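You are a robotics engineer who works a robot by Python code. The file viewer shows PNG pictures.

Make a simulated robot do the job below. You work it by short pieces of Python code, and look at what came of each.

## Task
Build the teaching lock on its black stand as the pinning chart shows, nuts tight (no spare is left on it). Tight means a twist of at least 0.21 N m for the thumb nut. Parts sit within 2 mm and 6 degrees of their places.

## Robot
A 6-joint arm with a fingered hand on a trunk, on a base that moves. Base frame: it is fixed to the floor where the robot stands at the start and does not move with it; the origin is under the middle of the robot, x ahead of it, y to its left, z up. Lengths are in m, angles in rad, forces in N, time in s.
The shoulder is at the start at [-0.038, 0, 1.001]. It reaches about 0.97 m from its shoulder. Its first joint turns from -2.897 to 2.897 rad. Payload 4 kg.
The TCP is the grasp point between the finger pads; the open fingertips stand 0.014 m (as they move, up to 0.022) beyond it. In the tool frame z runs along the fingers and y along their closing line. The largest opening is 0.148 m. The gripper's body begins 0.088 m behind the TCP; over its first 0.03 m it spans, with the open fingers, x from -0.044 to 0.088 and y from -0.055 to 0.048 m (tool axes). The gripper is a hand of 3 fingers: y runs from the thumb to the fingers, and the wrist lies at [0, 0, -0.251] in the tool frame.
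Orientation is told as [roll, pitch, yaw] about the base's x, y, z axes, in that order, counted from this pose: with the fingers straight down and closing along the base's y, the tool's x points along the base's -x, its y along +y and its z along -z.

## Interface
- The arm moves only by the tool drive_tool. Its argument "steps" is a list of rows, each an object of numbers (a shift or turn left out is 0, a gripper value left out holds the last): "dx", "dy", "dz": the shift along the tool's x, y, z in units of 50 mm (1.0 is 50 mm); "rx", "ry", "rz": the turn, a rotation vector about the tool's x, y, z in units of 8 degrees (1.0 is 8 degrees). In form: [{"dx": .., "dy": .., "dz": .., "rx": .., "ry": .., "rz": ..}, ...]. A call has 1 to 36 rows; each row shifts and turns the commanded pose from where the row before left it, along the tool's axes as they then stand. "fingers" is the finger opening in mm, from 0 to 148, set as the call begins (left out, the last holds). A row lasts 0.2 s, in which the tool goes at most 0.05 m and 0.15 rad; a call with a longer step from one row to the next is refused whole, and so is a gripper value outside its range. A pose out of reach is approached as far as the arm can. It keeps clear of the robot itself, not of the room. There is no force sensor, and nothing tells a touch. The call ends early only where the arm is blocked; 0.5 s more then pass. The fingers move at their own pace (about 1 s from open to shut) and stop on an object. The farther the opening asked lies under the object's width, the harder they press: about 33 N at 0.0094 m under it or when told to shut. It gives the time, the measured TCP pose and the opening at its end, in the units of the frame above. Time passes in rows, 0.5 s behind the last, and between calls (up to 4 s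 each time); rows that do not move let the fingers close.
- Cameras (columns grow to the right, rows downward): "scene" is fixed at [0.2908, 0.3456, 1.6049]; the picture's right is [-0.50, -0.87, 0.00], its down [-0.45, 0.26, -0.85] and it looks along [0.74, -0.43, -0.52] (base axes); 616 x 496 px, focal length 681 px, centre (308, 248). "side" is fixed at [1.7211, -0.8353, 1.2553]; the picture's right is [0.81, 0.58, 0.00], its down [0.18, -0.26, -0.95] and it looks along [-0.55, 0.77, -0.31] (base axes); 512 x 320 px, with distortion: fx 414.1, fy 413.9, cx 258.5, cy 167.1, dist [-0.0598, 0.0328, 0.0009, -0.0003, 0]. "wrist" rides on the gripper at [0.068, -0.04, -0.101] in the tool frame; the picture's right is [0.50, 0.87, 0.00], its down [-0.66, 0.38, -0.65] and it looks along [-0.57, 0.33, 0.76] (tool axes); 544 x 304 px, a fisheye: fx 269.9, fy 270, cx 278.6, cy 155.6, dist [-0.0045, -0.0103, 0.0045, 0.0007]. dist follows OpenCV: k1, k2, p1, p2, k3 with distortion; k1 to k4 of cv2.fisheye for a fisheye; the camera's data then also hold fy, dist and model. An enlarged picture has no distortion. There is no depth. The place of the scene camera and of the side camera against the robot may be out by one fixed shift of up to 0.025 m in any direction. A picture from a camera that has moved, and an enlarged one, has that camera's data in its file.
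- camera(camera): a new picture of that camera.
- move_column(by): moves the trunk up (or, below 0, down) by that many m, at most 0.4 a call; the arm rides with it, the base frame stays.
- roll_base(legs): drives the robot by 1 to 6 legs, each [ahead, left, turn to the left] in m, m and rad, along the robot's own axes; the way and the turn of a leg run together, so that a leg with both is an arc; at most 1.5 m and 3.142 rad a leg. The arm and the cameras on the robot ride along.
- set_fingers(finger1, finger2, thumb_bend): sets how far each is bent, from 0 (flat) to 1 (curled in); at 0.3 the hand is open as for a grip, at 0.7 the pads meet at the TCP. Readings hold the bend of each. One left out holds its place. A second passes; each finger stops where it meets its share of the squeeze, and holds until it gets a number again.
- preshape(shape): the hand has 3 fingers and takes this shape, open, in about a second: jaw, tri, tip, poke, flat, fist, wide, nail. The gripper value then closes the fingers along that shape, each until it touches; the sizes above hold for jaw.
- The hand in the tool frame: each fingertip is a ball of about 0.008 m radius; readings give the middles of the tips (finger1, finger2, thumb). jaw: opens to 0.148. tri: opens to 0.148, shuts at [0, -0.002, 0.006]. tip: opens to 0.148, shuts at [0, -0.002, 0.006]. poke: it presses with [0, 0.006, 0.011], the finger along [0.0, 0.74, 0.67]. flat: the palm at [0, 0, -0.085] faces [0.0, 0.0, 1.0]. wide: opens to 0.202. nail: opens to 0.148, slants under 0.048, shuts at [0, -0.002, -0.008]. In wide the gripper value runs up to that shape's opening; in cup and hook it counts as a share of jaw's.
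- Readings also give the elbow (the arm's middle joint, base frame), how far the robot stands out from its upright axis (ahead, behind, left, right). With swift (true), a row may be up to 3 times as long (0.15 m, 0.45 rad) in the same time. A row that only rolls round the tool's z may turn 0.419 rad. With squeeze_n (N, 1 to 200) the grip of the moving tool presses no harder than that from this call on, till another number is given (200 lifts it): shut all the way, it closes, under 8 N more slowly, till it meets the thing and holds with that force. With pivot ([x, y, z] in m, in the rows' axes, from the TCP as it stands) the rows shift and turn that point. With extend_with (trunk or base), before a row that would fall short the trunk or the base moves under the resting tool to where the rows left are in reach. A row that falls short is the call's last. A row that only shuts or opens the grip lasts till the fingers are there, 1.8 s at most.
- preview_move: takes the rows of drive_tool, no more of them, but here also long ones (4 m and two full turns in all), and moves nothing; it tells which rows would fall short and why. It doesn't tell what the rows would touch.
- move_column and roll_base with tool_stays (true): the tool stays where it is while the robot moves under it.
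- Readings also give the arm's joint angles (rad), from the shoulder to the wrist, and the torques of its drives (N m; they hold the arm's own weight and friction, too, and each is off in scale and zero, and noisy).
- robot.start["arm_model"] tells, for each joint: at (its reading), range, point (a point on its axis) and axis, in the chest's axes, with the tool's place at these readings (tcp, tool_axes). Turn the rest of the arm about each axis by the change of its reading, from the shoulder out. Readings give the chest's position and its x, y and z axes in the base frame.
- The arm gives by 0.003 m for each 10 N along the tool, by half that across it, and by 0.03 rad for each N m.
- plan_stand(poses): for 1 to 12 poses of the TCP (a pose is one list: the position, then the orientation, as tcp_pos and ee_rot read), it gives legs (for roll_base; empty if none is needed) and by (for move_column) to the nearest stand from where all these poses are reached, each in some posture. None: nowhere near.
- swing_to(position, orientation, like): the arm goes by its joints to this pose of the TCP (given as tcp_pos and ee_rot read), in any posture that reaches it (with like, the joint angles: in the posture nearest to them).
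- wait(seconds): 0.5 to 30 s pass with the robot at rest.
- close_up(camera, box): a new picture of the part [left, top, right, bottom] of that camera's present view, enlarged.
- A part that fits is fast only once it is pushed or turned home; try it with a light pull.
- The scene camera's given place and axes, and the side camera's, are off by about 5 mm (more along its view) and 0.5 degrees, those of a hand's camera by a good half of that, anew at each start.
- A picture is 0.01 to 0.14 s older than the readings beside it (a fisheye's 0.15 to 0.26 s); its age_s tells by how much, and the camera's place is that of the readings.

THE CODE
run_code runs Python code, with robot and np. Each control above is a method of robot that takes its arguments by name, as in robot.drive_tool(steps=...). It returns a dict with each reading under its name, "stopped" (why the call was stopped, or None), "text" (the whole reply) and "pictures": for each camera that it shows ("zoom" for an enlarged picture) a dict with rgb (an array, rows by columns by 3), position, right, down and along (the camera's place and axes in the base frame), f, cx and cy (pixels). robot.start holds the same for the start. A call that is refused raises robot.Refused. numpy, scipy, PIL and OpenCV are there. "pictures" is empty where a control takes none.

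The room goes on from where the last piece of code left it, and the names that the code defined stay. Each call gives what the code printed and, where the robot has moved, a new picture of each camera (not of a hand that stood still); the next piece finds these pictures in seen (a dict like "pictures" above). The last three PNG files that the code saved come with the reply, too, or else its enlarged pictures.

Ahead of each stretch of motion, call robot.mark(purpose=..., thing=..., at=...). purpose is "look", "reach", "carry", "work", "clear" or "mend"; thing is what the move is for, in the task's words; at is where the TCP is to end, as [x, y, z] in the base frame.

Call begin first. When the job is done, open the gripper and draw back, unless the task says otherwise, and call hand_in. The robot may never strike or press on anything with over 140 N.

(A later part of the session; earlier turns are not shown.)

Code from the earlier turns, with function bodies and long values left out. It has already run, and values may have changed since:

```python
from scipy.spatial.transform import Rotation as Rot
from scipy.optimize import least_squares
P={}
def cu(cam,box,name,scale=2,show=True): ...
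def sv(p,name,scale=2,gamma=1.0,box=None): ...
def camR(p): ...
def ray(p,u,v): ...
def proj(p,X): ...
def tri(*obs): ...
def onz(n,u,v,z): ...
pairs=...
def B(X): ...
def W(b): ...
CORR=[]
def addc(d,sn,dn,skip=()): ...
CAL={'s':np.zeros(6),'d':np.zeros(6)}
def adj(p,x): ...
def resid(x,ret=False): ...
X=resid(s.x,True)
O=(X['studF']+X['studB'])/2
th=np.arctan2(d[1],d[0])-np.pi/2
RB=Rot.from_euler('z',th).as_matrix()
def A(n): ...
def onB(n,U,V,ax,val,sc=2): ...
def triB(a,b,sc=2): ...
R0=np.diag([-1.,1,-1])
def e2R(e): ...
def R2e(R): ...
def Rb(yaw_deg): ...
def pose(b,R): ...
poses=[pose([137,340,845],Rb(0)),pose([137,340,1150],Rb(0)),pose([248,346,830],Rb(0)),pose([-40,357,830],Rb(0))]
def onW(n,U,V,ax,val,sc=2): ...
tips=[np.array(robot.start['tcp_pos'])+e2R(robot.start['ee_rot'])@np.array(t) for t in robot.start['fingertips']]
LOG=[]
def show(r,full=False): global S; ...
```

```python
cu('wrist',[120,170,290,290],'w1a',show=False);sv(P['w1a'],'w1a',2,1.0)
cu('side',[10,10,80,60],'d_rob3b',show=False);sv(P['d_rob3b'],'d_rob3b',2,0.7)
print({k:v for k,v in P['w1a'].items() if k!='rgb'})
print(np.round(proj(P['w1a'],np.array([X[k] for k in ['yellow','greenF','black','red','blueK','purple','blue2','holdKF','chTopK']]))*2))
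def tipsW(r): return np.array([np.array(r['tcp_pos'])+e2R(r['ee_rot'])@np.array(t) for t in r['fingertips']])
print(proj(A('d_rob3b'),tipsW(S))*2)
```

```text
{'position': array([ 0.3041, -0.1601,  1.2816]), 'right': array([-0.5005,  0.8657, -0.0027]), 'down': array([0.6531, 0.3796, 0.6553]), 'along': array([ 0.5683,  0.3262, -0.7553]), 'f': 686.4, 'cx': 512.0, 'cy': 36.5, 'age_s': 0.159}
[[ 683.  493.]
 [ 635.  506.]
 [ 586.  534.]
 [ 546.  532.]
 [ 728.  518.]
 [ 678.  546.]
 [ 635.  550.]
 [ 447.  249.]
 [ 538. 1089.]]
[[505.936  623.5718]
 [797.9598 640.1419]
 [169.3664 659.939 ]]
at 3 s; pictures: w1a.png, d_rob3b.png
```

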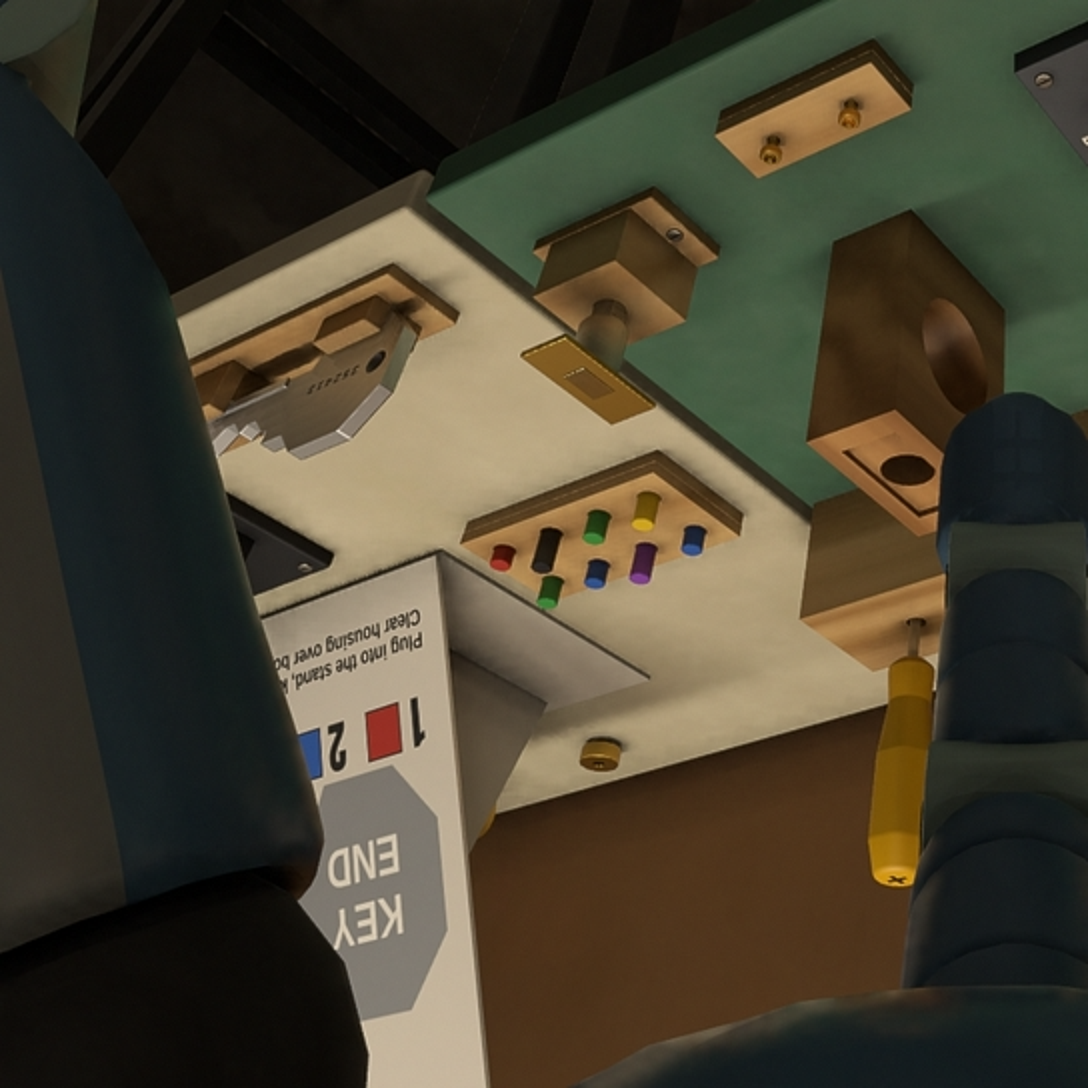

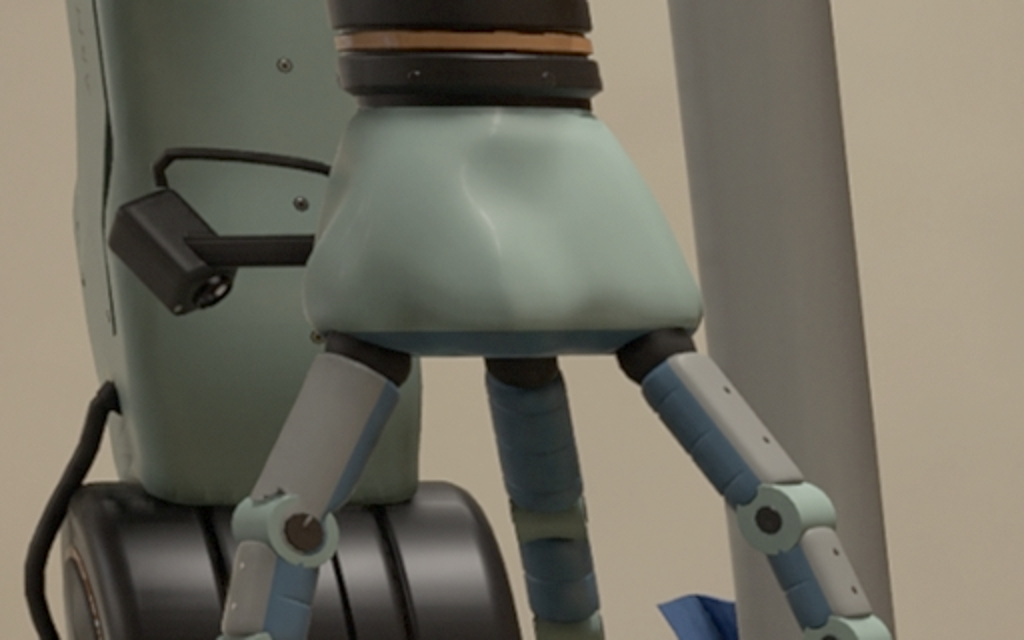

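```python
X['nut2']=W(onB('s_back',523,546,2,832.9)/1000);print(B(X['nut2']))
X['sd']=W(triB(('s_all',430,770),('d_all',320,79))[0]/1000)
X['chbKB']=W(onB('s_back',691,797,2,822.5)/1000)
wobs={'yellow':(645,522),'greenF':(595,537),'black':(544,566),'red':(501,564),'blueK':(692,549),'purple':(641,577),'blue2':(595,582),'nut2':(601,762),'sd':(897,880),'chbKB':(649,679),'bowtopK_F':(340,431),'bowtopE_F':(290,448)}
hobs=[(tipsW(robot.start)[i],'d_rob3',uv) for i,uv in enumerate([(534,513),(745,553),(314,587)])]
C0=np.array([1.2,-0.22,0.85])
def Tm(x,Xm): return C0+x[:3]+(1+x[6])*Rot.from_rotvec(x[3:6]).apply(Xm-C0)
def Tinv(x,Xt): return C0+Rot.from_rotvec(x[3:6]).inv().apply(Xt-C0-x[:3])/(1+x[6])
def res2(x):
    r=[]
    pw=adj(P['w1a'],x[7:13])
    for k,uv in wobs.items(): r.extend((proj(pw,Tm(x,X[k]))[0]*2-uv)/2.)
    for Xt,n,uv in hobs: r.extend((proj(A(n),Tinv(x,Xt))[0]*2-uv)/4.)
    r.extend(x[:3]/0.015);r.extend(x[3:5]/0.002);r.append(x[5]/0.006);r.append(x[6]/0.006);r.extend(x[7:10]/0.003);r.extend(x[10:13]/0.005)
    return np.array(r)
s2=least_squares(res2,np.zeros(13),x_scale=0.005,loss='soft_l1');print(s2.x,np.round(res2(s2.x),1));print('shift in B',s2.x[:3]@RB)
print('sd',np.sqrt(np.diag(np.linalg.inv(s2.jac.T@s2.jac))))
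print('belly',[np.round(Tm(s2.x,onW('d_rob2b',*uv,1,0)),3) for uv in [(168,155),(118,130),(118,65)]])
print('knee',[np.round(Tm(s2.x,onW('d_rob2b',*uv,1,y)),3) for uv,y in [((258,410),0.125),((152,452),-0.125)]])
print('table edge',[onB('s_all',*uv,2,819.3) for uv in [(1075,960),(970,375),(125,963),(356,376)]])
```

```text
[-0.0409  0.3585  0.8329]
[-0.007  -0.0113  0.0162 -0.0003 -0.0003 -0.0031  0.0046  0.002   0.0042 -0.0126  0.0058  0.0019  0.0042] [-0.2  0.9  0.1  0.3 -0.5  0.2  0.4 -0.3  0.6  0.1 -0.   0.3  0.3  0.  -1.1  0.2 -1.3 -1.1  1.1 -0.3 -0.3 -1.5  0.8  0.7  0.1  0.1 -0.2  0.   0.5  0.2 -0.5
 -0.8  1.1 -0.1 -0.1 -0.5  0.8  0.7  1.4 -4.2  1.2  0.4  0.8]
shift in B [-0.0005 -0.0133  0.0162]
sd [0.0069 0.0048 0.0024 0.002  0.0019 0.0051 0.0069 0.0037 0.0033 0.0038 0.0047 0.0033 0.0053]
belly [array([ 0.098, -0.007,  0.867]), array([-0.043, -0.006,  0.888]), array([-0.005, -0.007,  0.996])]
knee [array([0.017, 0.119, 0.35 ]), array([ 0.138, -0.133,  0.423])]
table edge [array([-342.8, -113.5,  819.3]), array([ 312.6, -111.7,  819.3]), array([-342.6,  410.1,  819.3]), array([313.6, 409.9, 819.3])]
at 3 s; pictures: none, as the robot has not moved
```

```python
def leg_to(xy,head):
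    x,y,h=S['robot x, y, heading'];d=Rot.from_euler('z',-h).as_matrix()[:2,:2]@(np.array(xy)-[x,y]);t=head-h
    if abs(t)<1e-4: return [float(d[0]),float(d[1]),float(t)]
    V=np.array([[np.sin(t),-(1-np.cos(t))],[1-np.cos(t),np.sin(t)]])/t
    a=np.linalg.solve(V,d);return [float(a[0]),float(a[1]),float(t)]
tg=W([0.10,-0.335,0])[:2];leg=leg_to(tg,th+np.pi/2);print(tg,leg)
r=show(robot.roll_base(legs=[leg]),True)
print(B(list(S['robot x, y, heading'][:2])+[0]),np.degrees(S['robot x, y, heading'][2]-th))
```

```text
[ 1.1264 -0.5665] [0.7241093190384049, -1.1071202446734827, 1.05697195935944]
clock: 12.4
tcp_pos: [1.4158, -0.306, 1.1791]
ee_rot: [0.0, -0.001, 1.044]
opening: 0.1479
shape: jaw
bend: [0.3, 0.3, 0.3]
fingertips: [[0.0711, 0.041, 0.0057], [-0.0711, 0.0406, 0.0064], [0.0002, -0.0822, 0.006]]
joint angles: [0.318, 0.017, 0.0, 1.899, 0.026, 1.152, -1.899]
joint torques: [0.55, -9.41, -0.22, -4.57, -0.09, 0.01, 0.02]
elbow: [1.1647, -0.5268, 1.5363]
trunk travel left (down, up): [-0.314, 0.003]
robot x, y, heading: [1.1207, -0.5706, 1.044]
stands out: [0.46, 0.26, 0.339, 0.26]
chest position: [1.1043, -0.6049, 1.1697]
chest axes: [[0.5019, 0.8617, -0.0745], [-0.8641, 0.5033, 0.0004], [0.0378, 0.0642, 0.9972]]
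cut short: leg 1
[ 0.0971 -0.3414  0.    ] 89.37135303571503
at 12 s; pictures: scene, wrist, side
```

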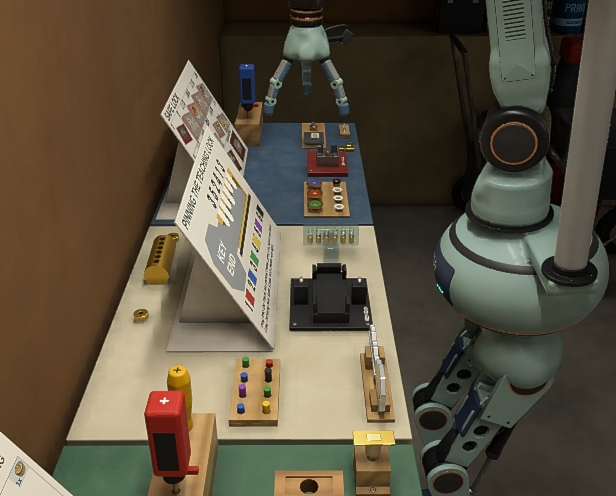

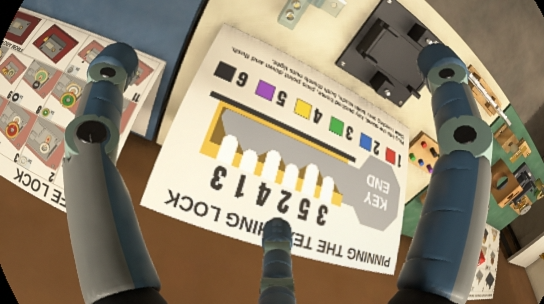

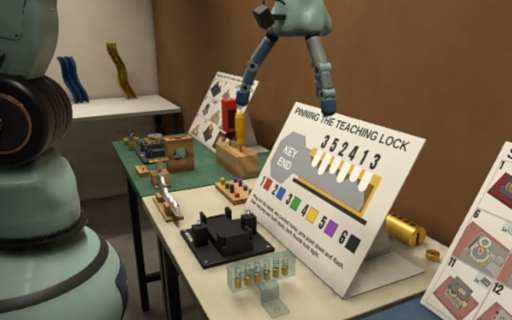

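```python
print(S['stopped'],[k for k in S])
S1=S
cu('scene',[255,20,375,120],'s_h1',show=False);sv(P['s_h1'],'s_h1',2,0.7)
cu('side',[220,0,360,125],'d_h1',show=False);sv(P['d_h1'],'d_h1',2,0.7)
cu('wrist',[270,0,440,115],'w2a',show=False);sv(P['w2a'],'w2a',2,0.7)
print(proj(A('s_h1'),Tinv(s2.x,tipsW(S)))*2,proj(A('d_h1'),Tinv(s2.x,tipsW(S)))*2)
```

```text
None ['stopped', 'text', 'clock', 'tcp_pos', 'ee_rot', 'opening', 'shape', 'bend', 'fingertips', 'joint angles', 'joint torques', 'elbow', 'trunk travel left (down, up)', 'robot x, y, heading', 'stands out', 'chest position', 'chest axes', 'cut short', 'pictures']
[[877.3743 865.9208]
 [146.4706 867.5439]
 [517.7565 665.5939]] [[296.8095 510.1806]
 [695.7613 479.3616]
 [732.7372 557.5324]]
at 12 s; pictures: s_h1.png, d_h1.png, w2a.png
```

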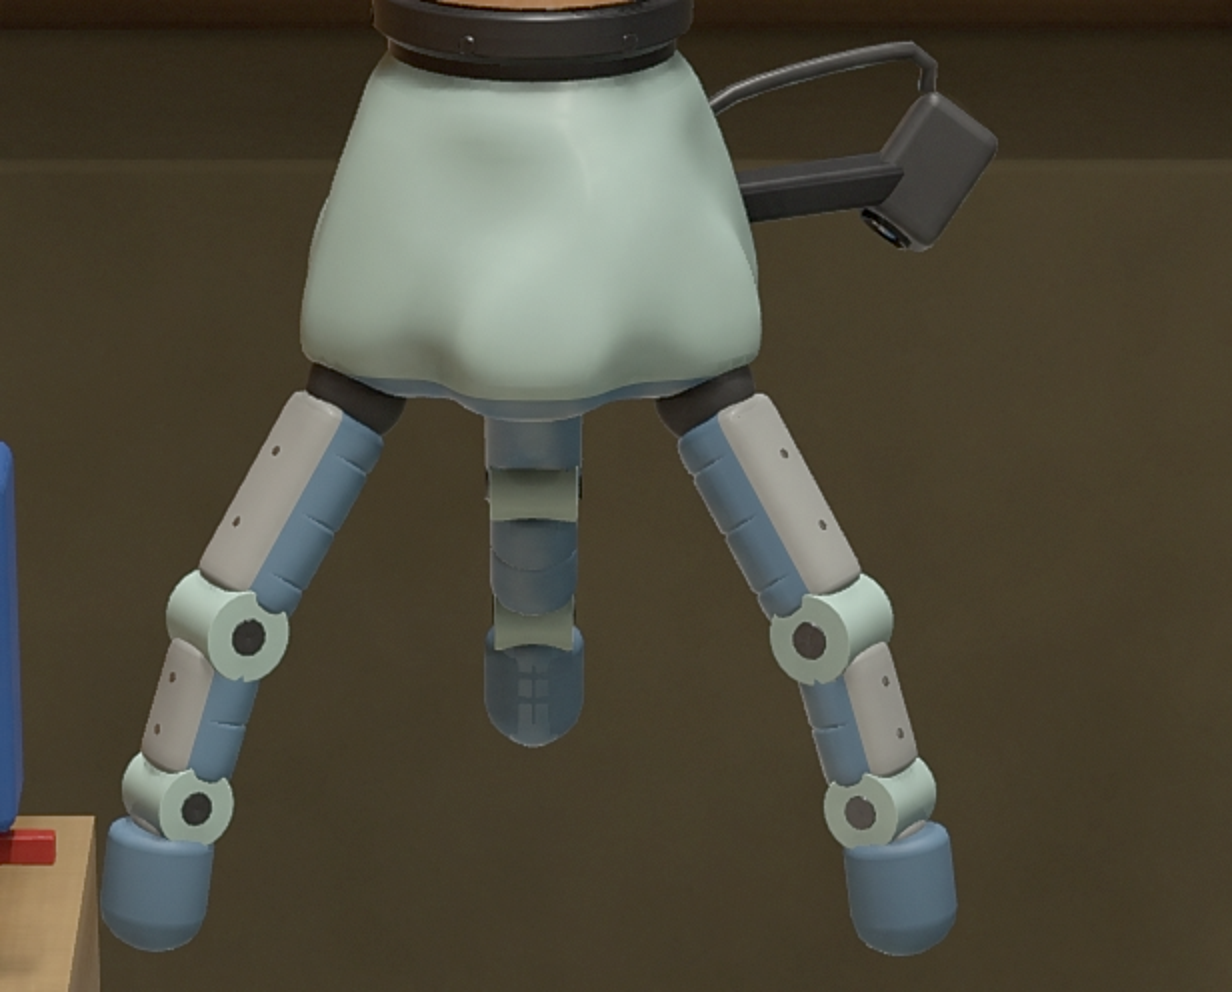

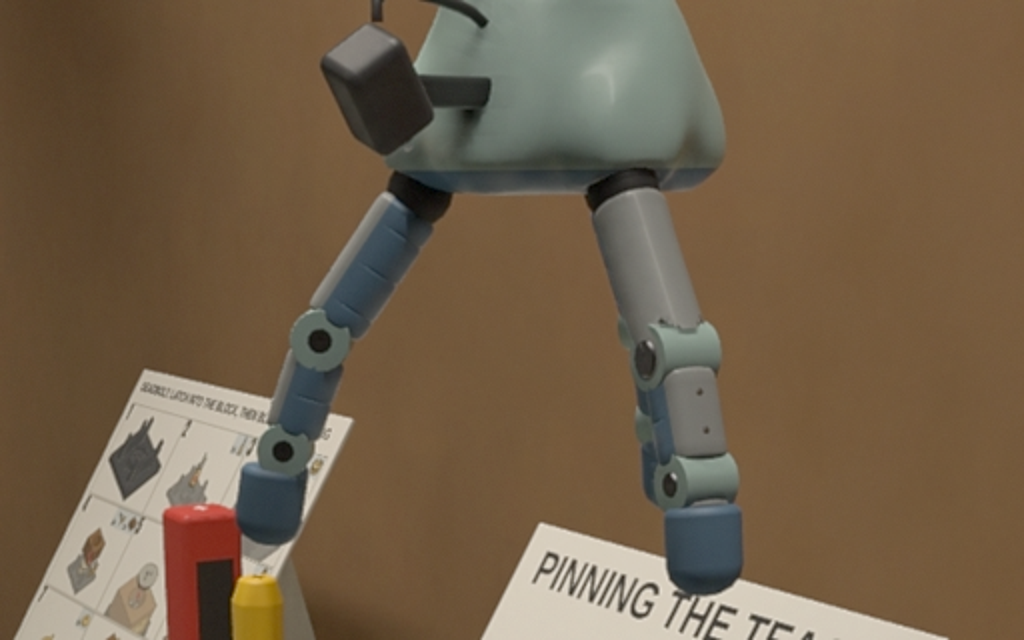

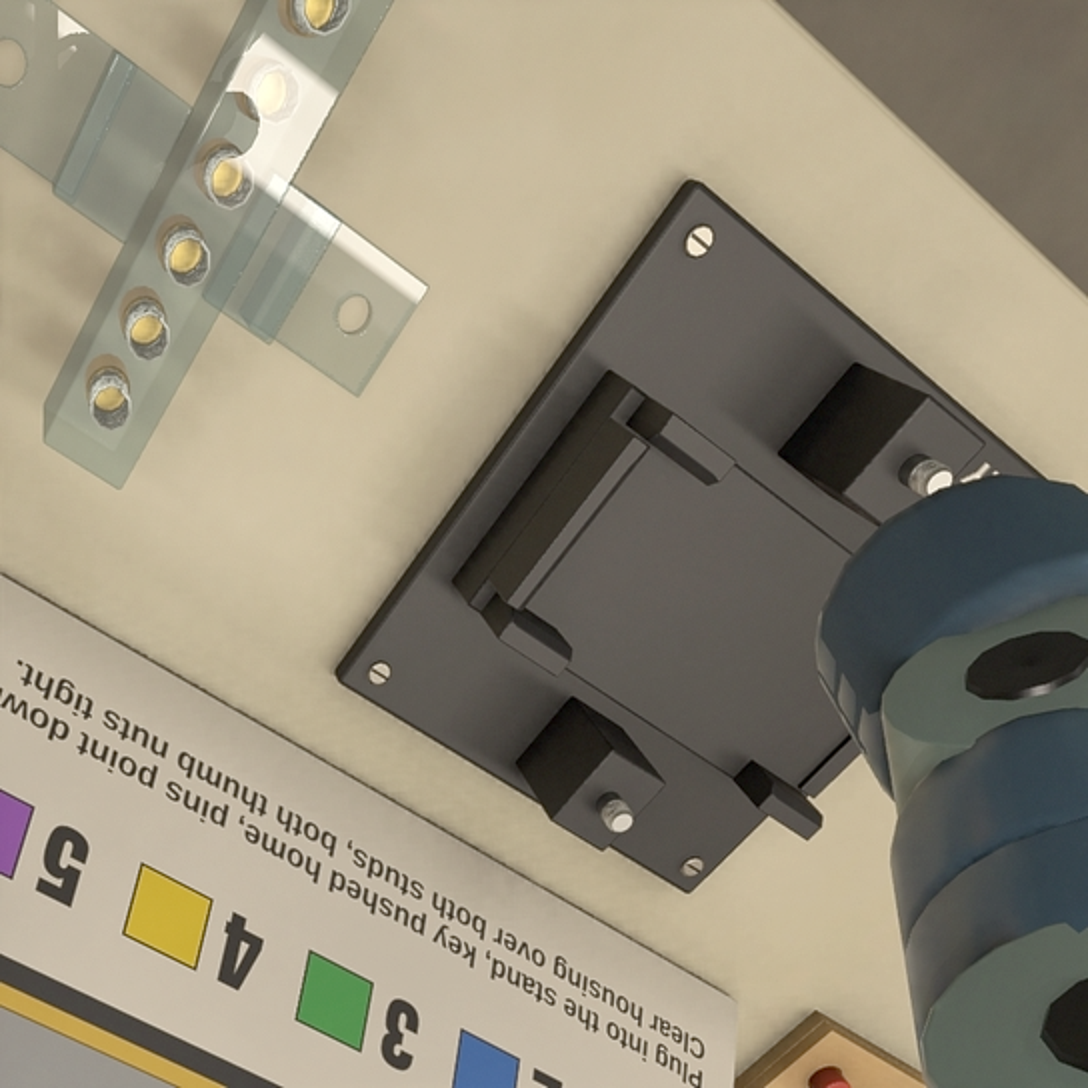

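```python
OBS=[]  # (pic,key,U,V,sigma) in 2x pixels
for k,sn,a,dn,b in CORR: OBS+= [(sn,k,*a,1.5),(dn,k,*b,1.5)]
for k in ('scrKB','scrEF','scrEB'):
    a,b=pairs[k];OBS+=[('s_stand',k,*a,3. if k!='scrKB' else 1.5),('d_stand',k,*b,1.5 if k!='scrKB' else 4.)]
OBS+=[('s_back','nut2',523,546,1.5),('s_back','nut1',729,45,1.5),('s_back','h1',664,66,1.5),('s_back','h5',633,181,1.5),('s_back','h6',624,211,1.5),('s_plug','h5',453,418,1.5),('s_plug','h6',437,473,1.5),('s_pins','greenB',489,134,1.5),('d_pins','greenB',672,319,4)]
for k,uv in wobs.items():
    if k not in('sd','chbKB'): OBS.append(('w1a',k,*uv,2.))
OBS+=[('w1a','greenB',546,601,2.)]
OBS+=[('w2a','studF',937,481,1.5),('w2a','studB',620,819,1.5),('w2a','scrEF',700,241,1.5),('w2a','scrEB',379,673,1.5),('w2a','scrKB',692,867,1.5),('w2a','postB_KF',663,781,2),('w2a','postB_EF',583,719,30),('w2a','top_KB',120,489,2),('w2a','top_EB',45,443,2)]
HOBS=[] # (pic, readings, finger, U,V,sigma)
HOBS+=[('s_h1',S1,0,902,903,2),('s_h1',S1,1,155,899,2),('s_h1',S1,2,534,697,2),('d_h1',S1,0,270,510,2),('d_h1',S1,2,704,557,2)]
HOBS+=[('d_rob3',robot.start,0,534,513,3),('d_rob3',robot.start,1,745,552,3),('d_rob3',robot.start,2,314,585,3)]
WP={'w1a':LOG[0],'w2a':S1}
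SAMEZ=[(['studF','studB'],0.0002),(['postF_KF','postF_EF','postF_EB','postB_EB','postB_EF','postB_KF'],0.0003),(['top_KF','top_EF','top_EB','top_KB'],0.0003),(['h1','h2','h3','h4','h5','h6'],0.0002),(['blueK','blue2'],0.0002),(['greenF','greenB'],0.0002),(['holdKF','holdEB','holdEF'],0.0003),(['trayKF','trayEF'],0.0003),(['nut1','nut2'],0.0002),(['scrKF','scrKB','scrEF','scrEB'],0.0002)]
def kind(p):
    if np.linalg.norm(np.array(p['position'])-[1.7211,-0.8353,1.2553])<1e-3: return 'd'
    if np.linalg.norm(np.array(p['position'])-[0.2908,0.3456,1.6049])<1e-3: return 's'
    return 'w'
def adjw(p,Rt,xm,xp=np.zeros(6)):
    return adj(p,np.r_[Rt@xm[:3]+xp[:3],Rt@xm[3:]+xp[3:]])
CAL['w']=np.zeros(6);CAL['tipz']=0.;XB={k:Tm(s2.x,v) for k,v in X.items()};WN={}
def BA(verbose=True):
    global XB
    keys=sorted({o[1] for o in OBS});wn=sorted({o[0] for o in OBS if kind(P[o[0]])=='w'})
    ids=sorted({WP[n]['clock'] for n in wn}|{h[1]['clock'] for h in HOBS})
    for k in keys:
        if k not in XB:
            ob=[(A(o[0]),o[2]/2,o[3]/2) for o in OBS if o[1]==k]
            XB[k]=tri(*ob)[0] if len({kind(o[0]) for o in ob})>1 else onz(ob[0][0],ob[0][1],ob[0][2],0.88)
    x0=np.r_[CAL['s'],CAL['d'],CAL['w'],CAL['tipz'],np.zeros(6*len(ids)),np.concatenate([XB[k] for k in keys])]
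    n0=19+6*len(ids);ki={k:i for i,k in enumerate(keys)};pics=sorted({o[0] for o in OBS})
    grp={n:[o for o in OBS if o[0]==n] for n in pics}
    gi={n:np.array([ki[o[1]] for o in grp[n]]) for n in pics};guv={n:np.array([o[2:4] for o in grp[n]],float) for n in pics};gs={n:np.array([o[4] for o in grp[n]],float)[:,None] for n in pics}
    def cam(x,n):
        p=P[n];k=kind(p)
        if k=='s': return adj(p,x[0:6])
        if k=='d': return adj(p,x[6:12])
        i=ids.index(WP[n]['clock']);return adjw(p,e2R(WP[n]['ee_rot']),x[12:18],x[19+6*i:25+6*i])
    def f(x,det=False):
        Xs=x[n0:].reshape(-1,3);r=[];D=[]
        for n in pics:
            e=(proj(cam(x,n),Xs[gi[n]])*2-guv[n]);r.append((e/gs[n]).ravel())
            if det: D+=[(n,o[1],ee) for o,ee in zip(grp[n],e) if np.abs(ee).max()/o[4]>2]
        for n,rd,fi,U,V,sg in HOBS:
            i=ids.index(rd['clock']);Rt=e2R(rd['ee_rot'])
            t=np.array(rd['tcp_pos'])+x[19+6*i:22+6*i]+Rot.from_rotvec(x[22+6*i:25+6*i]).apply(Rt@(np.array(rd['fingertips'][fi])+[0,0,x[18]]))
            e=proj(cam(x,n),t)[0]*2-[U,V];r.append(e/sg)
            if det: D.append((n,fi,e))
        for ks,sg in SAMEZ:
            z=np.array([Xs[ki[k],2] for k in ks if k in ki]);r.append((z-z.mean())/sg)
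        sh=(x[0:3]+x[6:9])/2
        r+=[sh/0.015,(x[0:3]-x[6:9])/0.008,x[3:6]/0.008,x[9:12]/0.008,x[12:15]/0.003,x[15:18]/0.005,[x[18]/0.001]]
        for i in range(len(ids)): r+=[x[19+6*i:22+6*i]/0.0004,x[22+6*i:25+6*i]/0.0012]
        return D if det else np.concatenate(r)
    s=least_squares(f,x0,x_scale=0.002,loss='soft_l1',max_nfev=40);x=s.x
    CAL['s'],CAL['d'],CAL['w'],CAL['tipz']=x[0:6],x[6:12],x[12:18],x[18]
    for i,c in enumerate(ids): WN[c]=x[19+6*i:25+6*i]
    XB.update({k:x[n0+3*i:n0+3*i+3] for k,i in ki.items()})
    sd=np.sqrt(np.diag(np.linalg.pinv(s.jac.T@s.jac)))
    print('cost',s.cost,'n',len(s.fun),CAL);print('pose noise',{c:np.round(v*1000,1) for c,v in WN.items()});print('sd stud',sd[n0+3*ki['studF']:n0+3*ki['studF']+3]*1000)
    if verbose:
        for d in f(x,True): print(d)
def A(n):
    p=P[n];k=kind(p)
    if k!='w': return adj(p,CAL[k])
    rd=WP[n];return adjw(p,e2R(rd['ee_rot']),CAL['w'],WN.get(rd['clock'],np.zeros(6)))
BA()
def setB():
    global O,th,RB
    O=(XB['studF']+XB['studB'])/2;O[2]=0
    d=(XB['scrKB']-XB['scrKF']+XB['scrEB']-XB['scrEF']);d2=(XB['scrEB']-XB['scrKB']+XB['scrEF']-XB['scrKF']);d3=XB['studB']-XB['studF']
    a=[np.arctan2(d[1],d[0])-np.pi/2,np.arctan2(d2[1],d2[0]),np.arctan2(d3[1],d3[0])-np.pi/2];th=np.mean(a);RB=Rot.from_euler('z',th).as_matrix();print(O,np.degrees(a))
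setB()
for k in XB: print(k,np.round(B(XB[k])*1000,1),end='; ')
```

```text
cost 32.45595696760208 n 336 {'s': array([ 0.0047, -0.0142,  0.0188, -0.0026, -0.001 ,  0.0049]), 'd': array([ 0.0041, -0.0138,  0.0184, -0.0048,  0.0045, -0.0075]), 'w': array([-0.0023, -0.0001,  0.0037,  0.0002, -0.0002, -0.0034]), 'tipz': np.float64(-0.00020822949624372354)}
pose noise {0.0: array([ 0., -0.,  0., -0., -0.,  0.]), 2.6: array([ 0.1,  0. , -0. ,  0. ,  0.1, -0.2]), 12.4: array([-0.1, -0. , -0. ,  0.3, -0.2,  0.5])}
sd stud [0.9781 0.7644 1.2664]
('w1a', 'bowtopE_F', array([4.5411, 2.4979]))
('s_h1', 0, array([-4.6802, -1.5261]))
('s_h1', 1, array([3.4469, 1.2872]))
('s_h1', 2, array([ 0.1967, -1.0928]))
('d_h1', 0, array([3.9507, 0.5281]))
('d_h1', 2, array([-2.1597,  0.8978]))
('d_rob3', 0, array([ 0.7837, -0.7134]))
('d_rob3', 1, array([-2.9855,  0.101 ]))
('d_rob3', 2, array([1.7173, 0.7246]))
[ 1.2097 -0.2418  0.    ] [-29.3573 -29.4703 -29.4378]
studF [ -0.  -55.7 905.4]; studB [  0.   55.7 905.3]; scrKF [-72.5 -67.6 850.9]; postF_KF [-11.2 -69.1 891.5]; postF_EF [ 11.3 -68.6 891.7]; postF_EB [ 11.4 -42.  891.7]; postB_EB [ 11.4  69.1 891.7]; postB_EF [ 11.   42.2 891.9]; postB_KF [-11.4  42.1 891.7]; wallTopF [ 70.6 -24.4 891.9]; wallTopB [ 70.8  24.7 891.8]; lipB [-63.5  24.5 873.8]; top_KF [185.9 -67.5 904.3]; top_EF [207.7 -67.3 904.4]; top_EB [208.   51.3 904.2]; top_KB [185.1  51.4 904.4]; bot_KF [184.8 -67.3 864.9]; bot_EF [207.6 -67.4 864.9]; bot_EB [207.9  51.3 864.8]; h1 [180.9 352.9 884. ]; h2 [163.  352.3 883.9]; h3 [145.1 351.8 884. ]; h4 [127.2 351.1 884. ]; nut1 [247.4 345.6 853.6]; yellow [-299.9  109.2  870.9]; greenF [-264.1  109.3  868.5]; black [-228.3  109.2  875.5]; red [-192.6  109.3  863.6]; blueK [-299.9  149.   866.2]; purple [-264.1  148.9  873.3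]; blue2 [-228.4  149.   866.1]; trayKF [-317.8   91.2  853.8]; trayEF [-174.9   91.6  853.8]; bowtopK_F [-293.4  -73.8  916.5]; bowtopK_B [-293.4  -66.   916.3]; bowtopE_F [-262.3  -73.3  916.6]; bowtopE_B [-262.5  -66.   916.7]; shF [-236.3  -73.4  903.6]; shB [-236.4  -66.1  903.6]; holdKF [-310.7  -91.2  846.8]; holdEB [-152.4  -48.1  846.8]; holdEF [-152.8  -91.   847. ]; blkEF [-167.   -85.2  874.4]; chTopK [-138.9  252.3 1103.5]; chTopE [ 278.3  251.5 1103.8]; nut2 [-42.  358.  853.7]; sd [-419.1  213.4 1029.8]; chbKB [-153.1  293.7  838.5]; greenB [-192.8  149.   868.5]; h5 [109.4 350.5 884. ]; h6 [ 91.8 350.  884. ]; scrEB [ 72.3  67.8 850.9]; scrEF [ 72.2 -67.7 850.9]; scrKB [-72.9  67.9 850.8];
at 12 s; pictures: none, as the robot has not moved
```

```python
from scipy.spatial.transform import Slerp
AM=robot.start['arm_model'];JI=[0,1,3,4,5,6]
def chestT(rd):
    Rc=np.array(rd['chest axes'],float).T;u,s_,vt=np.linalg.svd(Rc);return np.array(rd['chest position']),u@vt
def FK(q,rd=None):
    rd=rd or S;pc,Rc=chestT(rd);R=Rc.copy();t=pc.copy();pts={}
    for j in JI:
        p=np.array(AM['point'][j]);a=np.array(AM['axis'][j]);a=a/np.linalg.norm(a)
        pts[j]=(R@p+t,R@a)
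        Rj=Rot.from_rotvec(a*(q[j]-AM['at'][j])).as_matrix();t=t+R@(p-Rj@p);R=R@Rj
    return R@np.array(AM['tcp'])+t,R@np.array(AM['tool_axes']).T,pts
def IK(p,R,q0,rd=None):
    def f(x):
        q=np.zeros(7);q[JI]=x;pp_,RR,_=FK(q,rd);return np.r_[pp_-p,0.2*Rot.from_matrix(RR@R.T).as_rotvec()]
    s=least_squares(f,np.array(q0)[JI]);q=np.zeros(7);q[JI]=s.x;return q,np.linalg.norm(s.fun)
p_,R_,pts=FK(S['joint angles']);print(p_-S['tcp_pos'],Rot.from_matrix(R_@e2R(S['ee_rot']).T).as_rotvec(),B(pts[1][0]),B(pts[3][0]),B(S['elbow']))
def Rb(yaw=0,tu=0,tv=0):
    # yaw 0: tool y=+v ; tu: turn about bench u (+: fingertips swing toward the wall); tv: about bench v
    return RB@Rot.from_euler('xy',np.radians([tu,tv])).as_matrix()@Rot.from_euler('z',np.radians(yaw)).as_matrix()@R0
def Wm(b): return W(np.array(b,float)/1000)
def Bm(x): return B(x)*1000
def armclear(q,rd=None):
    p,R,pts=FK(q,rd);w=pts[5][0];a=pts[4][0]
    seg=[w+(a-w)*s for s in np.linspace(0,1.3,40)];e0,e1=XB['chTopK'],XB['chTopE'];d=(e1-e0);L=np.linalg.norm(d);d/=L
    return min(np.linalg.norm(x-e0-d*np.clip((x-e0)@d,0,L)) for x in seg)*1000,Bm(w)
for b,R in [((136,341,878),Rb(2)),((136,330,1130),Rb(2)),((136,330,1130),Rb(2,8)),((-42,358,858),Rb(0)),((247,346,858),Rb(0)),((0,-56,925),Rb(0)),((0,11,908),Rb(180)),((-300,109,875),Rb(0)),((-275,-66,900),Rb(0))]:
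    q,e=IK(Wm(b),R,[0,0.8,0,1.2,0,1.0,0 if R[:,1]@RB[:,1]>0 else -2.8]);print(b,np.round(q,2),round(e,4),armclear(q))
print('guide',onB('s_stand',447,510,2,891.5),onB('s_stand',447,599,2,891.5),onB('s_stand',820,508,2,891.5),onB('s_stand',436,204,2,891.5),onB('s_stand',436,128,2,891.5))
print('wall',onB('w2a',645,441,2,889),onB('w2a',632,434,2,891.8),onB('w2a',524,609,2,871),onB('w2a',651,448,2,871))
print('floor',triB(('s_stand',752,238),('w2a',651,448)),triB(('s_stand',456,238),('w2a',524,609)))
print('plug ends',onB('s_plug',425,535,2,884),onB('s_plug',528,157,2,884),onB('d_plug',550,263,2,884))
```

```text
[ 0.0007 -0.0009  0.0023] [ 0.0015 -0.0008 -0.0002] [ 0.0869 -0.3381  1.1675] [ 0.1019 -0.2684  1.5369] [ 0.1008 -0.2704  1.5363]
(136, 341, 878) [ 0.06  1.12  0.    0.89  0.    1.05 -0.11] 0.0 (np.float64(66.31470520020657), array([ 136.0114,  341.1115, 1128.656 ]))
(136, 330, 1130) [ 0.06  0.86  0.    0.69  0.    1.52 -0.11] 0.0 (np.float64(280.6265840262108), array([ 136.0114,  330.1115, 1380.656 ]))
(136, 330, 1130) [ 0.07  0.7   0.    0.99  0.02  1.23 -0.12] 0.0 (np.float64(277.92600007887177), array([ 136.0115,  295.2259, 1378.2322]))
(-42, 358, 858) [-0.2   1.29  0.    0.6  -0.02  1.18  0.19] 0.0 (np.float64(46.00962428765104), array([ -41.9878,  358.1098, 1108.656 ]))
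(247, 346, 858) [ 0.22  1.26  0.    0.67  0.02  1.14 -0.24] 0.0 (np.float64(44.78446037425981), array([ 247.0167,  346.1113, 1108.656 ]))
(0, -56, 925) [-0.31  0.31  0.    2.52 -0.1   0.25  0.39] 0.0 (np.float64(316.2390248248486), array([   0.0103,  -55.8916, 1175.656 ]))
(0, 11, 908) [-0.26  0.44  0.    2.31 -0.06  0.32 -2.84] 0.0 (np.float64(247.32595697281346), array([  -0.0248,   10.9091, 1158.656 ]))
(-300, 109, 875) [-0.73  0.9   0.    1.43 -0.07  0.75  0.76] 0.0 (np.float64(216.70471364454238), array([-299.9922,  109.1051, 1125.656 ]))
(-275, -66, 900) [-0.94  0.62  0.    2.   -0.13  0.48  1.04] 0.0 (np.float64(349.30901775557714), array([-274.9932,  -65.8979, 1150.656 ]))
guide [-42.8  28.  891.5] [-66.   28.4 891.5] [-42.4 -29.3 891.5] [ 43.2  28.5 891.5] [ 66.1  28.1 891.5]
wall [ 65.8 -25.1 889. ] [ 71.4 -24.6 891.8] [ 54.7  26.3 871. ] [ 54.6 -24.7 871. ]
floor (array([ 56.9, -24.4, 875.8]), np.float64(0.34)) (array([ 57. ,  25.3, 875.8]), np.float64(0.45))
plug ends [ 72.5 348.5 884. ] [197.4 353.3 884. ] [196.8 352.9 884. ]
at 12 s; pictures: none, as the robot has not moved
```

```python
WP['wrist0']=robot.start
a=robot.start['pictures']['wrist'];P['wrist00']=a;WP['wrist00']=robot.start
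img=a['rgb'].astype(float)
print([onB('wrist0',*uv,2,0) for uv in [(580,288),(680,247),(780,207),(960,130),(1040,97)]])
print('shelf foot',onB('scene0',760,412,2,0),onB('scene0',900,412,2,0))
us=onB('scene0',760,412,2,0)[0];print('shelf corner',onB('scene0',441,75,0,us),onB('scene0',446,200,0,us))
cu('scene',[190,0,290,130],'t2',show=False);sv(P['t2'],'t2',2,0.45)
sv(a,'t3',6,0.6,box=(260,30,544,170))
r=robot.camera(camera='wrist');P['w2full']=r['pictures']['wrist'];WP['w2full']=S1;sv(P['w2full'],'w2full',3,0.6)
```

```text
[array([-431.1,  420.7,    0. ]), array([-714. ,  431.9,    0. ]), array([-990.1,  444.6,    0. ]), array([-1556.5,   452.2,     0. ]), array([-1881.8,   459.6,     0. ])]
shelf foot [2013.6 -339.1    0. ] [2012.7 -697.7    0. ]
shelf corner [2013.6  421.6  849.3] [2013.6  428.6  560.9]
at 12 s; pictures: t2.png, t3.png, w2full.png
```

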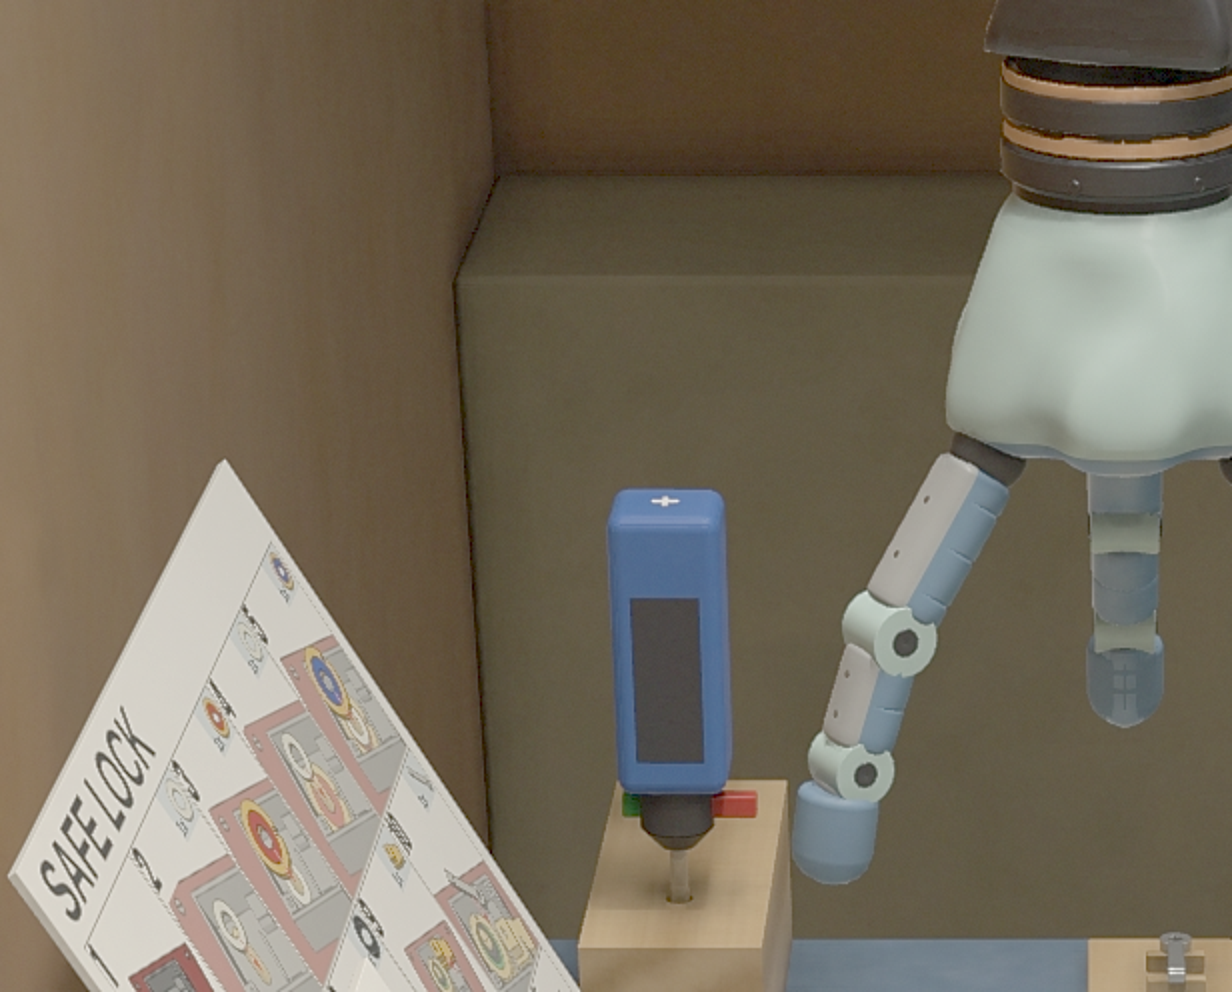

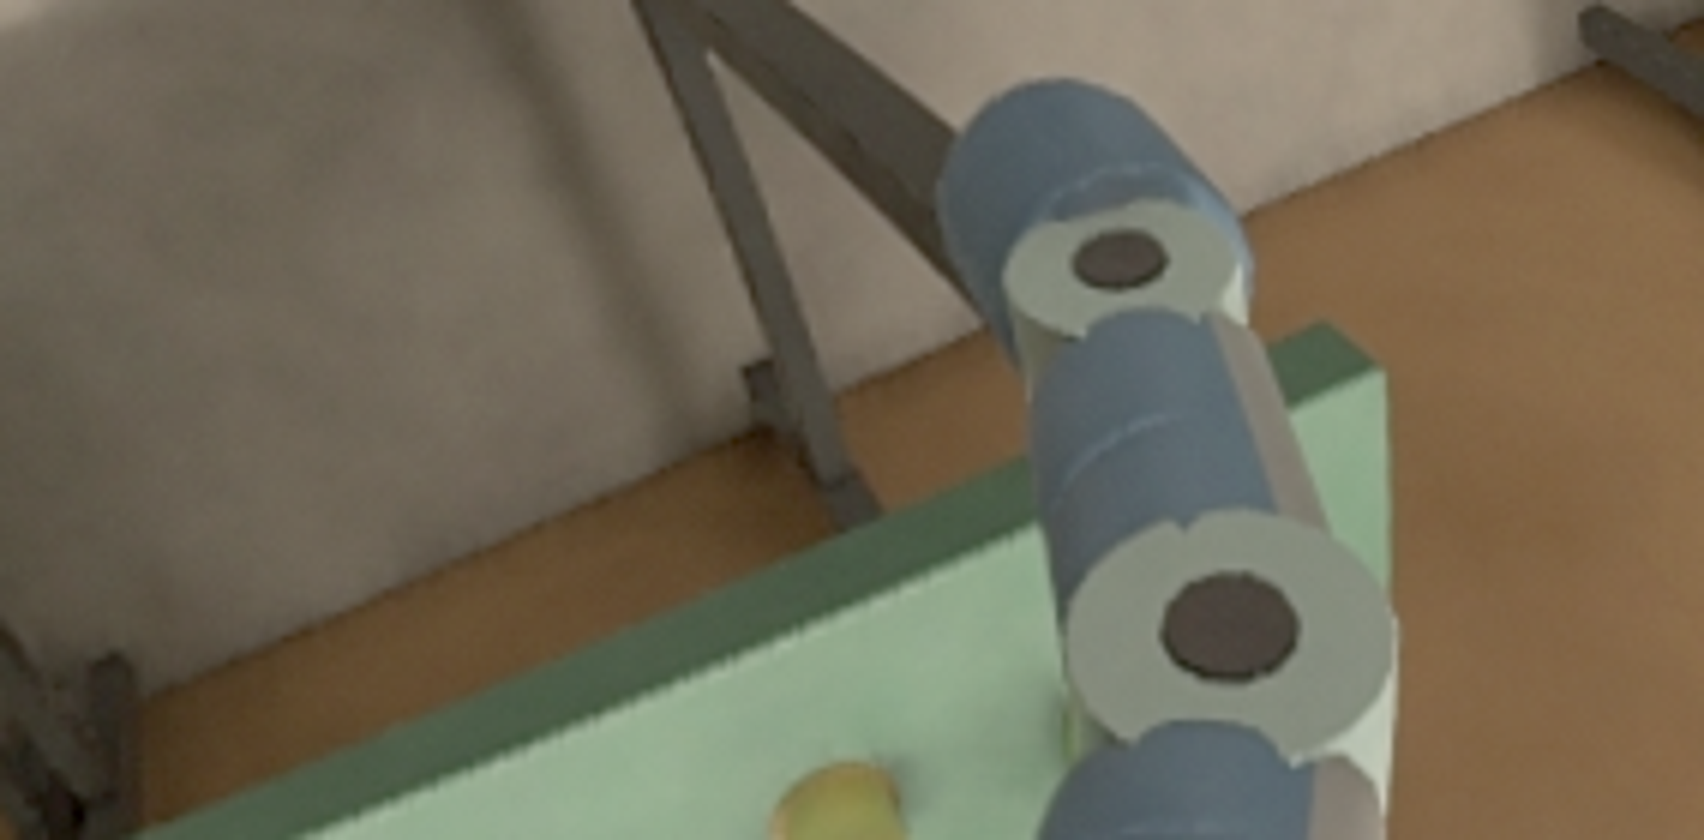

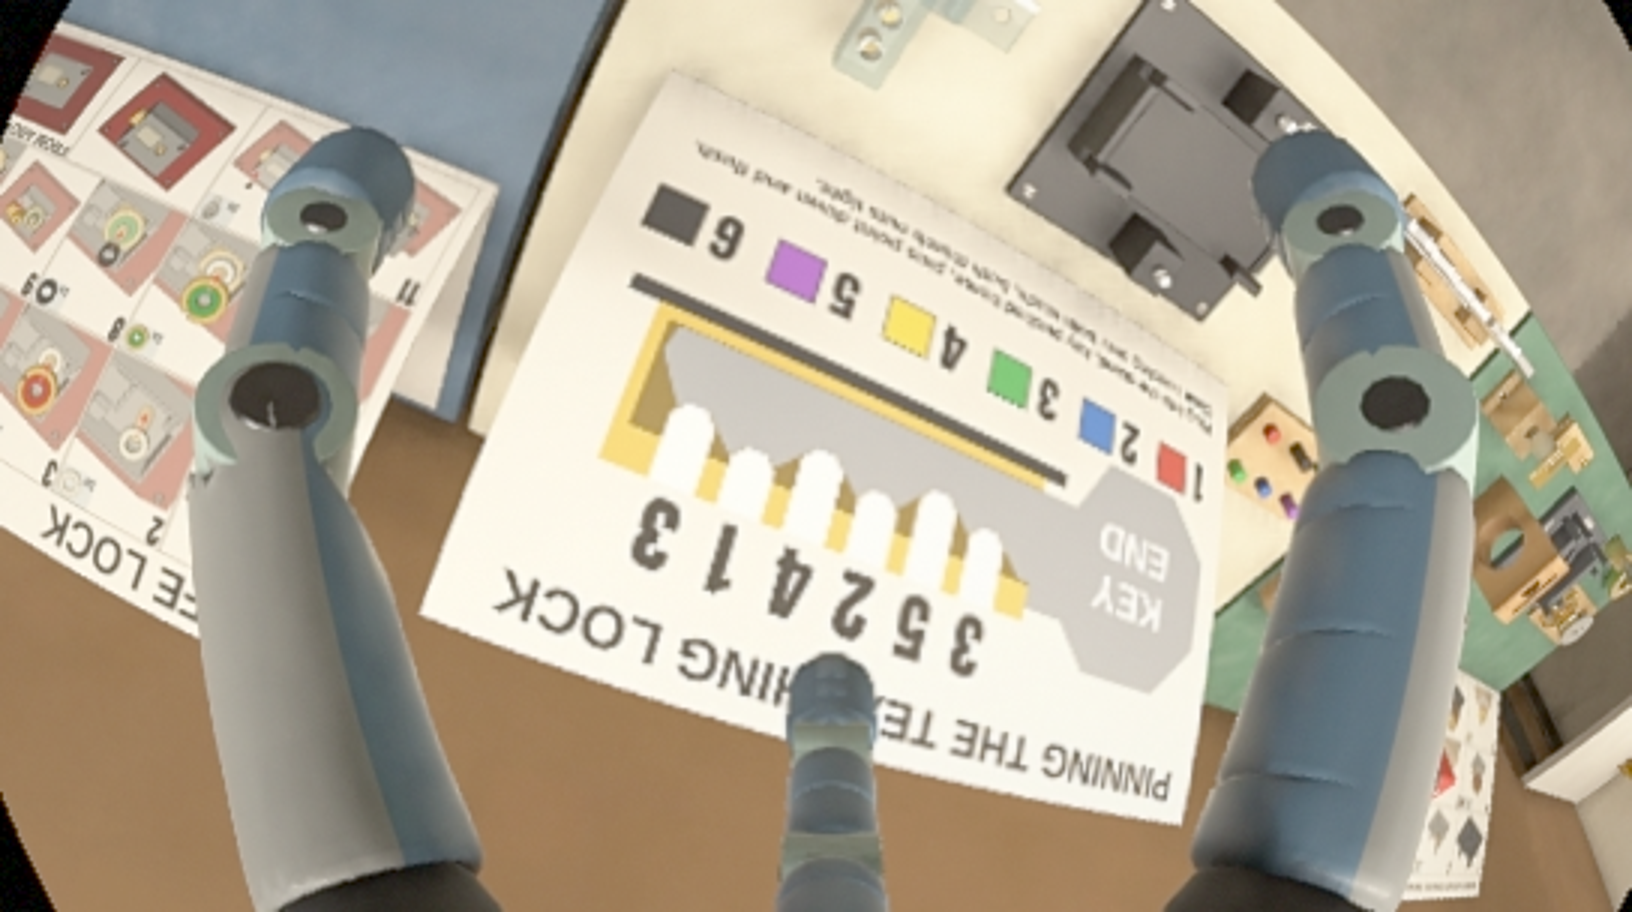

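```python
print([onB('wrist00',u/6+260,v/6+30,2,0,sc=1) for u,v in [(145,706),(500,548),(850,393),(1250,218),(1590,66)]])
print(onB('t2',456,280,0,2013),onB('t2',489,840,0,2013),onB('t2',496,176,2,845))
```

```text
[array([-392.3,  426.8,    0. ]), array([-734.2,  428. ,    0. ]), array([-1061.5,   428.8,     0. ]), array([-1476.9,   430.1,     0. ]), array([-1931. ,   426.4,     0. ])]
[2013.   427.8  853. ] [2013.   429.9  511.9] [2305.2  433.9  845. ]
at 12 s; pictures: none, as the robot has not moved
```

```python
from scipy.interpolate import PchipInterpolator
def pose6(p,R,yaw_ref=0):
    M=RB.T@R@R0.T
    z=M[:,2];  # M = Rxy(tu,tv) Rz(yaw)
    tu=np.degrees(-np.arcsin(z[1]));tv=np.degrees(np.arctan2(z[0],z[2]))
    Z=Rot.from_euler('xy',np.radians([tu,tv])).as_matrix().T@M;yaw=np.degrees(np.arctan2(Z[1,0],Z[0,0]))
    yaw=yaw_ref+(yaw-yaw_ref+180)%360-180
    return np.r_[Bm(p),yaw,tu,tv]
def meas(rd=None):
    rd=rd or S;return pose6(np.array(rd['tcp_pos']),e2R(rd['ee_rot']),CMD[3])
CMD=np.array([0,0,0,90.,0,0]);CMD=meas();print(CMD)
def full(w,prev):
    w=list(w);return np.array(w+list(prev[len(w):]),float)
def path(wps,vmax=40.,wmax=7.5,acc=3,start=None,vend=None):
    # rows along a smooth curve; vmax mm/row, wmax deg/row; eased at both ends
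    pts=[CMD.copy() if start is None else np.array(start,float)]
    for w in wps: pts.append(full(w,pts[-1]))
    pts=np.array(pts)
    def cost(d): return np.maximum(np.linalg.norm(d[:,:3],axis=1)/vmax,np.linalg.norm(d[:,3:],axis=1)/wmax)
    c=cost(np.diff(pts,axis=0));keep=np.r_[True,c>1e-6];pts=pts[keep]
    if len(pts)<2: return [pts[0]]
    s=np.r_[0,np.cumsum(c[c>1e-6])];f=PchipInterpolator(s,pts);ss=np.linspace(0,s[-1],800);cc=np.r_[0,np.cumsum(cost(np.diff(f(ss),axis=0)))]
    L=cc[-1];n=1
    while True:
        i=np.arange(n);v=np.minimum(1,np.minimum((i+1)/acc,(n-i)/acc))
        if v.sum()>=L-1e-9: break
        n+=1
    t=np.cumsum(v)/v.sum()*L
    return list(f(np.interp(t,cc,ss)))
def rows_of(ps,start=None):
    a=CMD if start is None else start;p0=Wm(a[:3]);R_=Rb(*a[3:]);rows=[]
    for b in ps:
        p1=Wm(b[:3]);R1=Rb(*b[3:]);d=R_.T@(p1-p0)/0.05;r=np.degrees(Rot.from_matrix(R_.T@R1).as_rotvec())/8
        rows.append({k:round(float(x),6) for k,x in zip(('dx','dy','dz','rx','ry','rz'),np.r_[d,r])});p0,R_=p1,R1
    return rows
def check(ps):
    q=np.array(S['joint angles'])
    for b in ps:
        q,e=IK(Wm(b[:3]),Rb(*b[3:]),q);c,w=armclear(q);print(np.round(b,1),np.round(q[JI],2),'ERR' if e>1e-4 else '',round(c))
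def go(ps,**kw):
    global CMD
    r=robot.drive_tool(steps=rows_of(ps),**kw);CMD=np.array(ps[-1],float);showm(r);return r
def showm(r):
    global S
    S=r;LOG.append({k:v for k,v in r.items() if k not in('pictures','text')})
    m=meas();print('t',r['clock'],'stop',r['stopped'],r.get('cut short',''),'at',np.round(m,1),'err',np.round(m-CMD,1),'open',r['opening'],'bend',r['bend'],'q',r['joint angles'],'tq',r['joint torques'])
def tipsB(rd=None): return np.round(Bm(tipsW(rd or S)),1)
ps=path([(185,200,1176,40,3,0),(150,310,1152,8,8,0),(137,352,1085,2,6,0),(135,362,1000,2,2.5,0),(135,366,940,2,0,0)])
check(ps);print(robot.preview_move(steps=rows_of(ps))['text'])
```

```text
[ 211.0248   45.3168 1179.1      89.2386    0.0573   -0.0008]
[ 210.5   52.6 1179.1   86.8    0.1   -0. ] [ 0.31  0.04  1.88  0.02  1.15 -1.85]  382
[ 209.1   67.3 1179.    81.9    0.2   -0. ] [ 0.29  0.07  1.84  0.02  1.16 -1.75]  375
[ 206.3   89.6 1178.8   74.6    0.4   -0. ] [ 0.27  0.12  1.77  0.02  1.17 -1.6 ]  365
[ 202.8  112.3 1178.5   67.3    0.8   -0. ] [ 0.25  0.17  1.71  0.02  1.18 -1.45]  355
[ 198.6  135.4 1178.    60.     1.3   -0. ] [ 0.23  0.22  1.64  0.02  1.19 -1.3 ]  347
[ 193.9  158.8 1177.4   52.7    1.9   -0. ] [ 0.21  0.27  1.57  0.02  1.2  -1.15]  340
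[ 188.9  182.5 1176.6   45.3    2.5   -0. ] [ 0.19  0.32  1.49  0.02  1.21 -1.  ]  333
[ 183.5  206.3 1175.7   38.1    3.2    0. ] [ 0.17  0.38  1.41  0.02  1.23 -0.86]  328
[ 177.2  229.  1173.6   30.8    4.3    0. ] [ 0.15  0.43  1.34  0.02  1.23 -0.71]  322
[ 169.9  251.4 1170.    23.6    5.6    0. ] [ 0.14  0.47  1.27  0.03  1.23 -0.57]  317
[ 161.7  275.2 1164.5   16.4    6.9    0. ] [ 0.12  0.53  1.2   0.03  1.22 -0.42]  310
[ 151.9  304.1 1154.6    9.1    8.     0. ] [ 0.1   0.61  1.09  0.02  1.23 -0.27]  300
[ 143.1  331.8 1129.6    4.4    7.5    0. ] [ 0.08  0.72  0.96  0.02  1.26 -0.17]  279
[ 137.7  349.2 1095.1    2.2    6.3    0. ] [ 0.06  0.82  0.87  0.01  1.27 -0.12]  249
[ 135.9  356.6 1056.9    2.     4.9    0. ] [ 0.06  0.89  0.83  0.01  1.26 -0.11]  217
[ 135.1  360.5 1018.     2.     3.3    0. ] [ 0.06  0.97  0.79  0.01  1.25 -0.11]  184
[135.  363.7 979.    2.    1.6   0. ] [ 0.06  1.05  0.74  0.01  1.25 -0.11]  151
[135.  365.3 953.    2.    0.5   0. ] [ 0.05  1.12  0.68  0.    1.26 -0.1 ]  129
[135. 366. 940.   2.  -0.   0.] [ 0.05  1.15  0.65  0.    1.26 -0.1 ]  118
every row is in reach
fingertips at the last pose, as now bent (base frame): [[1.463, 0.079, 0.936], [1.589, 0.014, 0.936], [1.469, -0.062, 0.935]]
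at 12 s; pictures: scene, wrist, side
```

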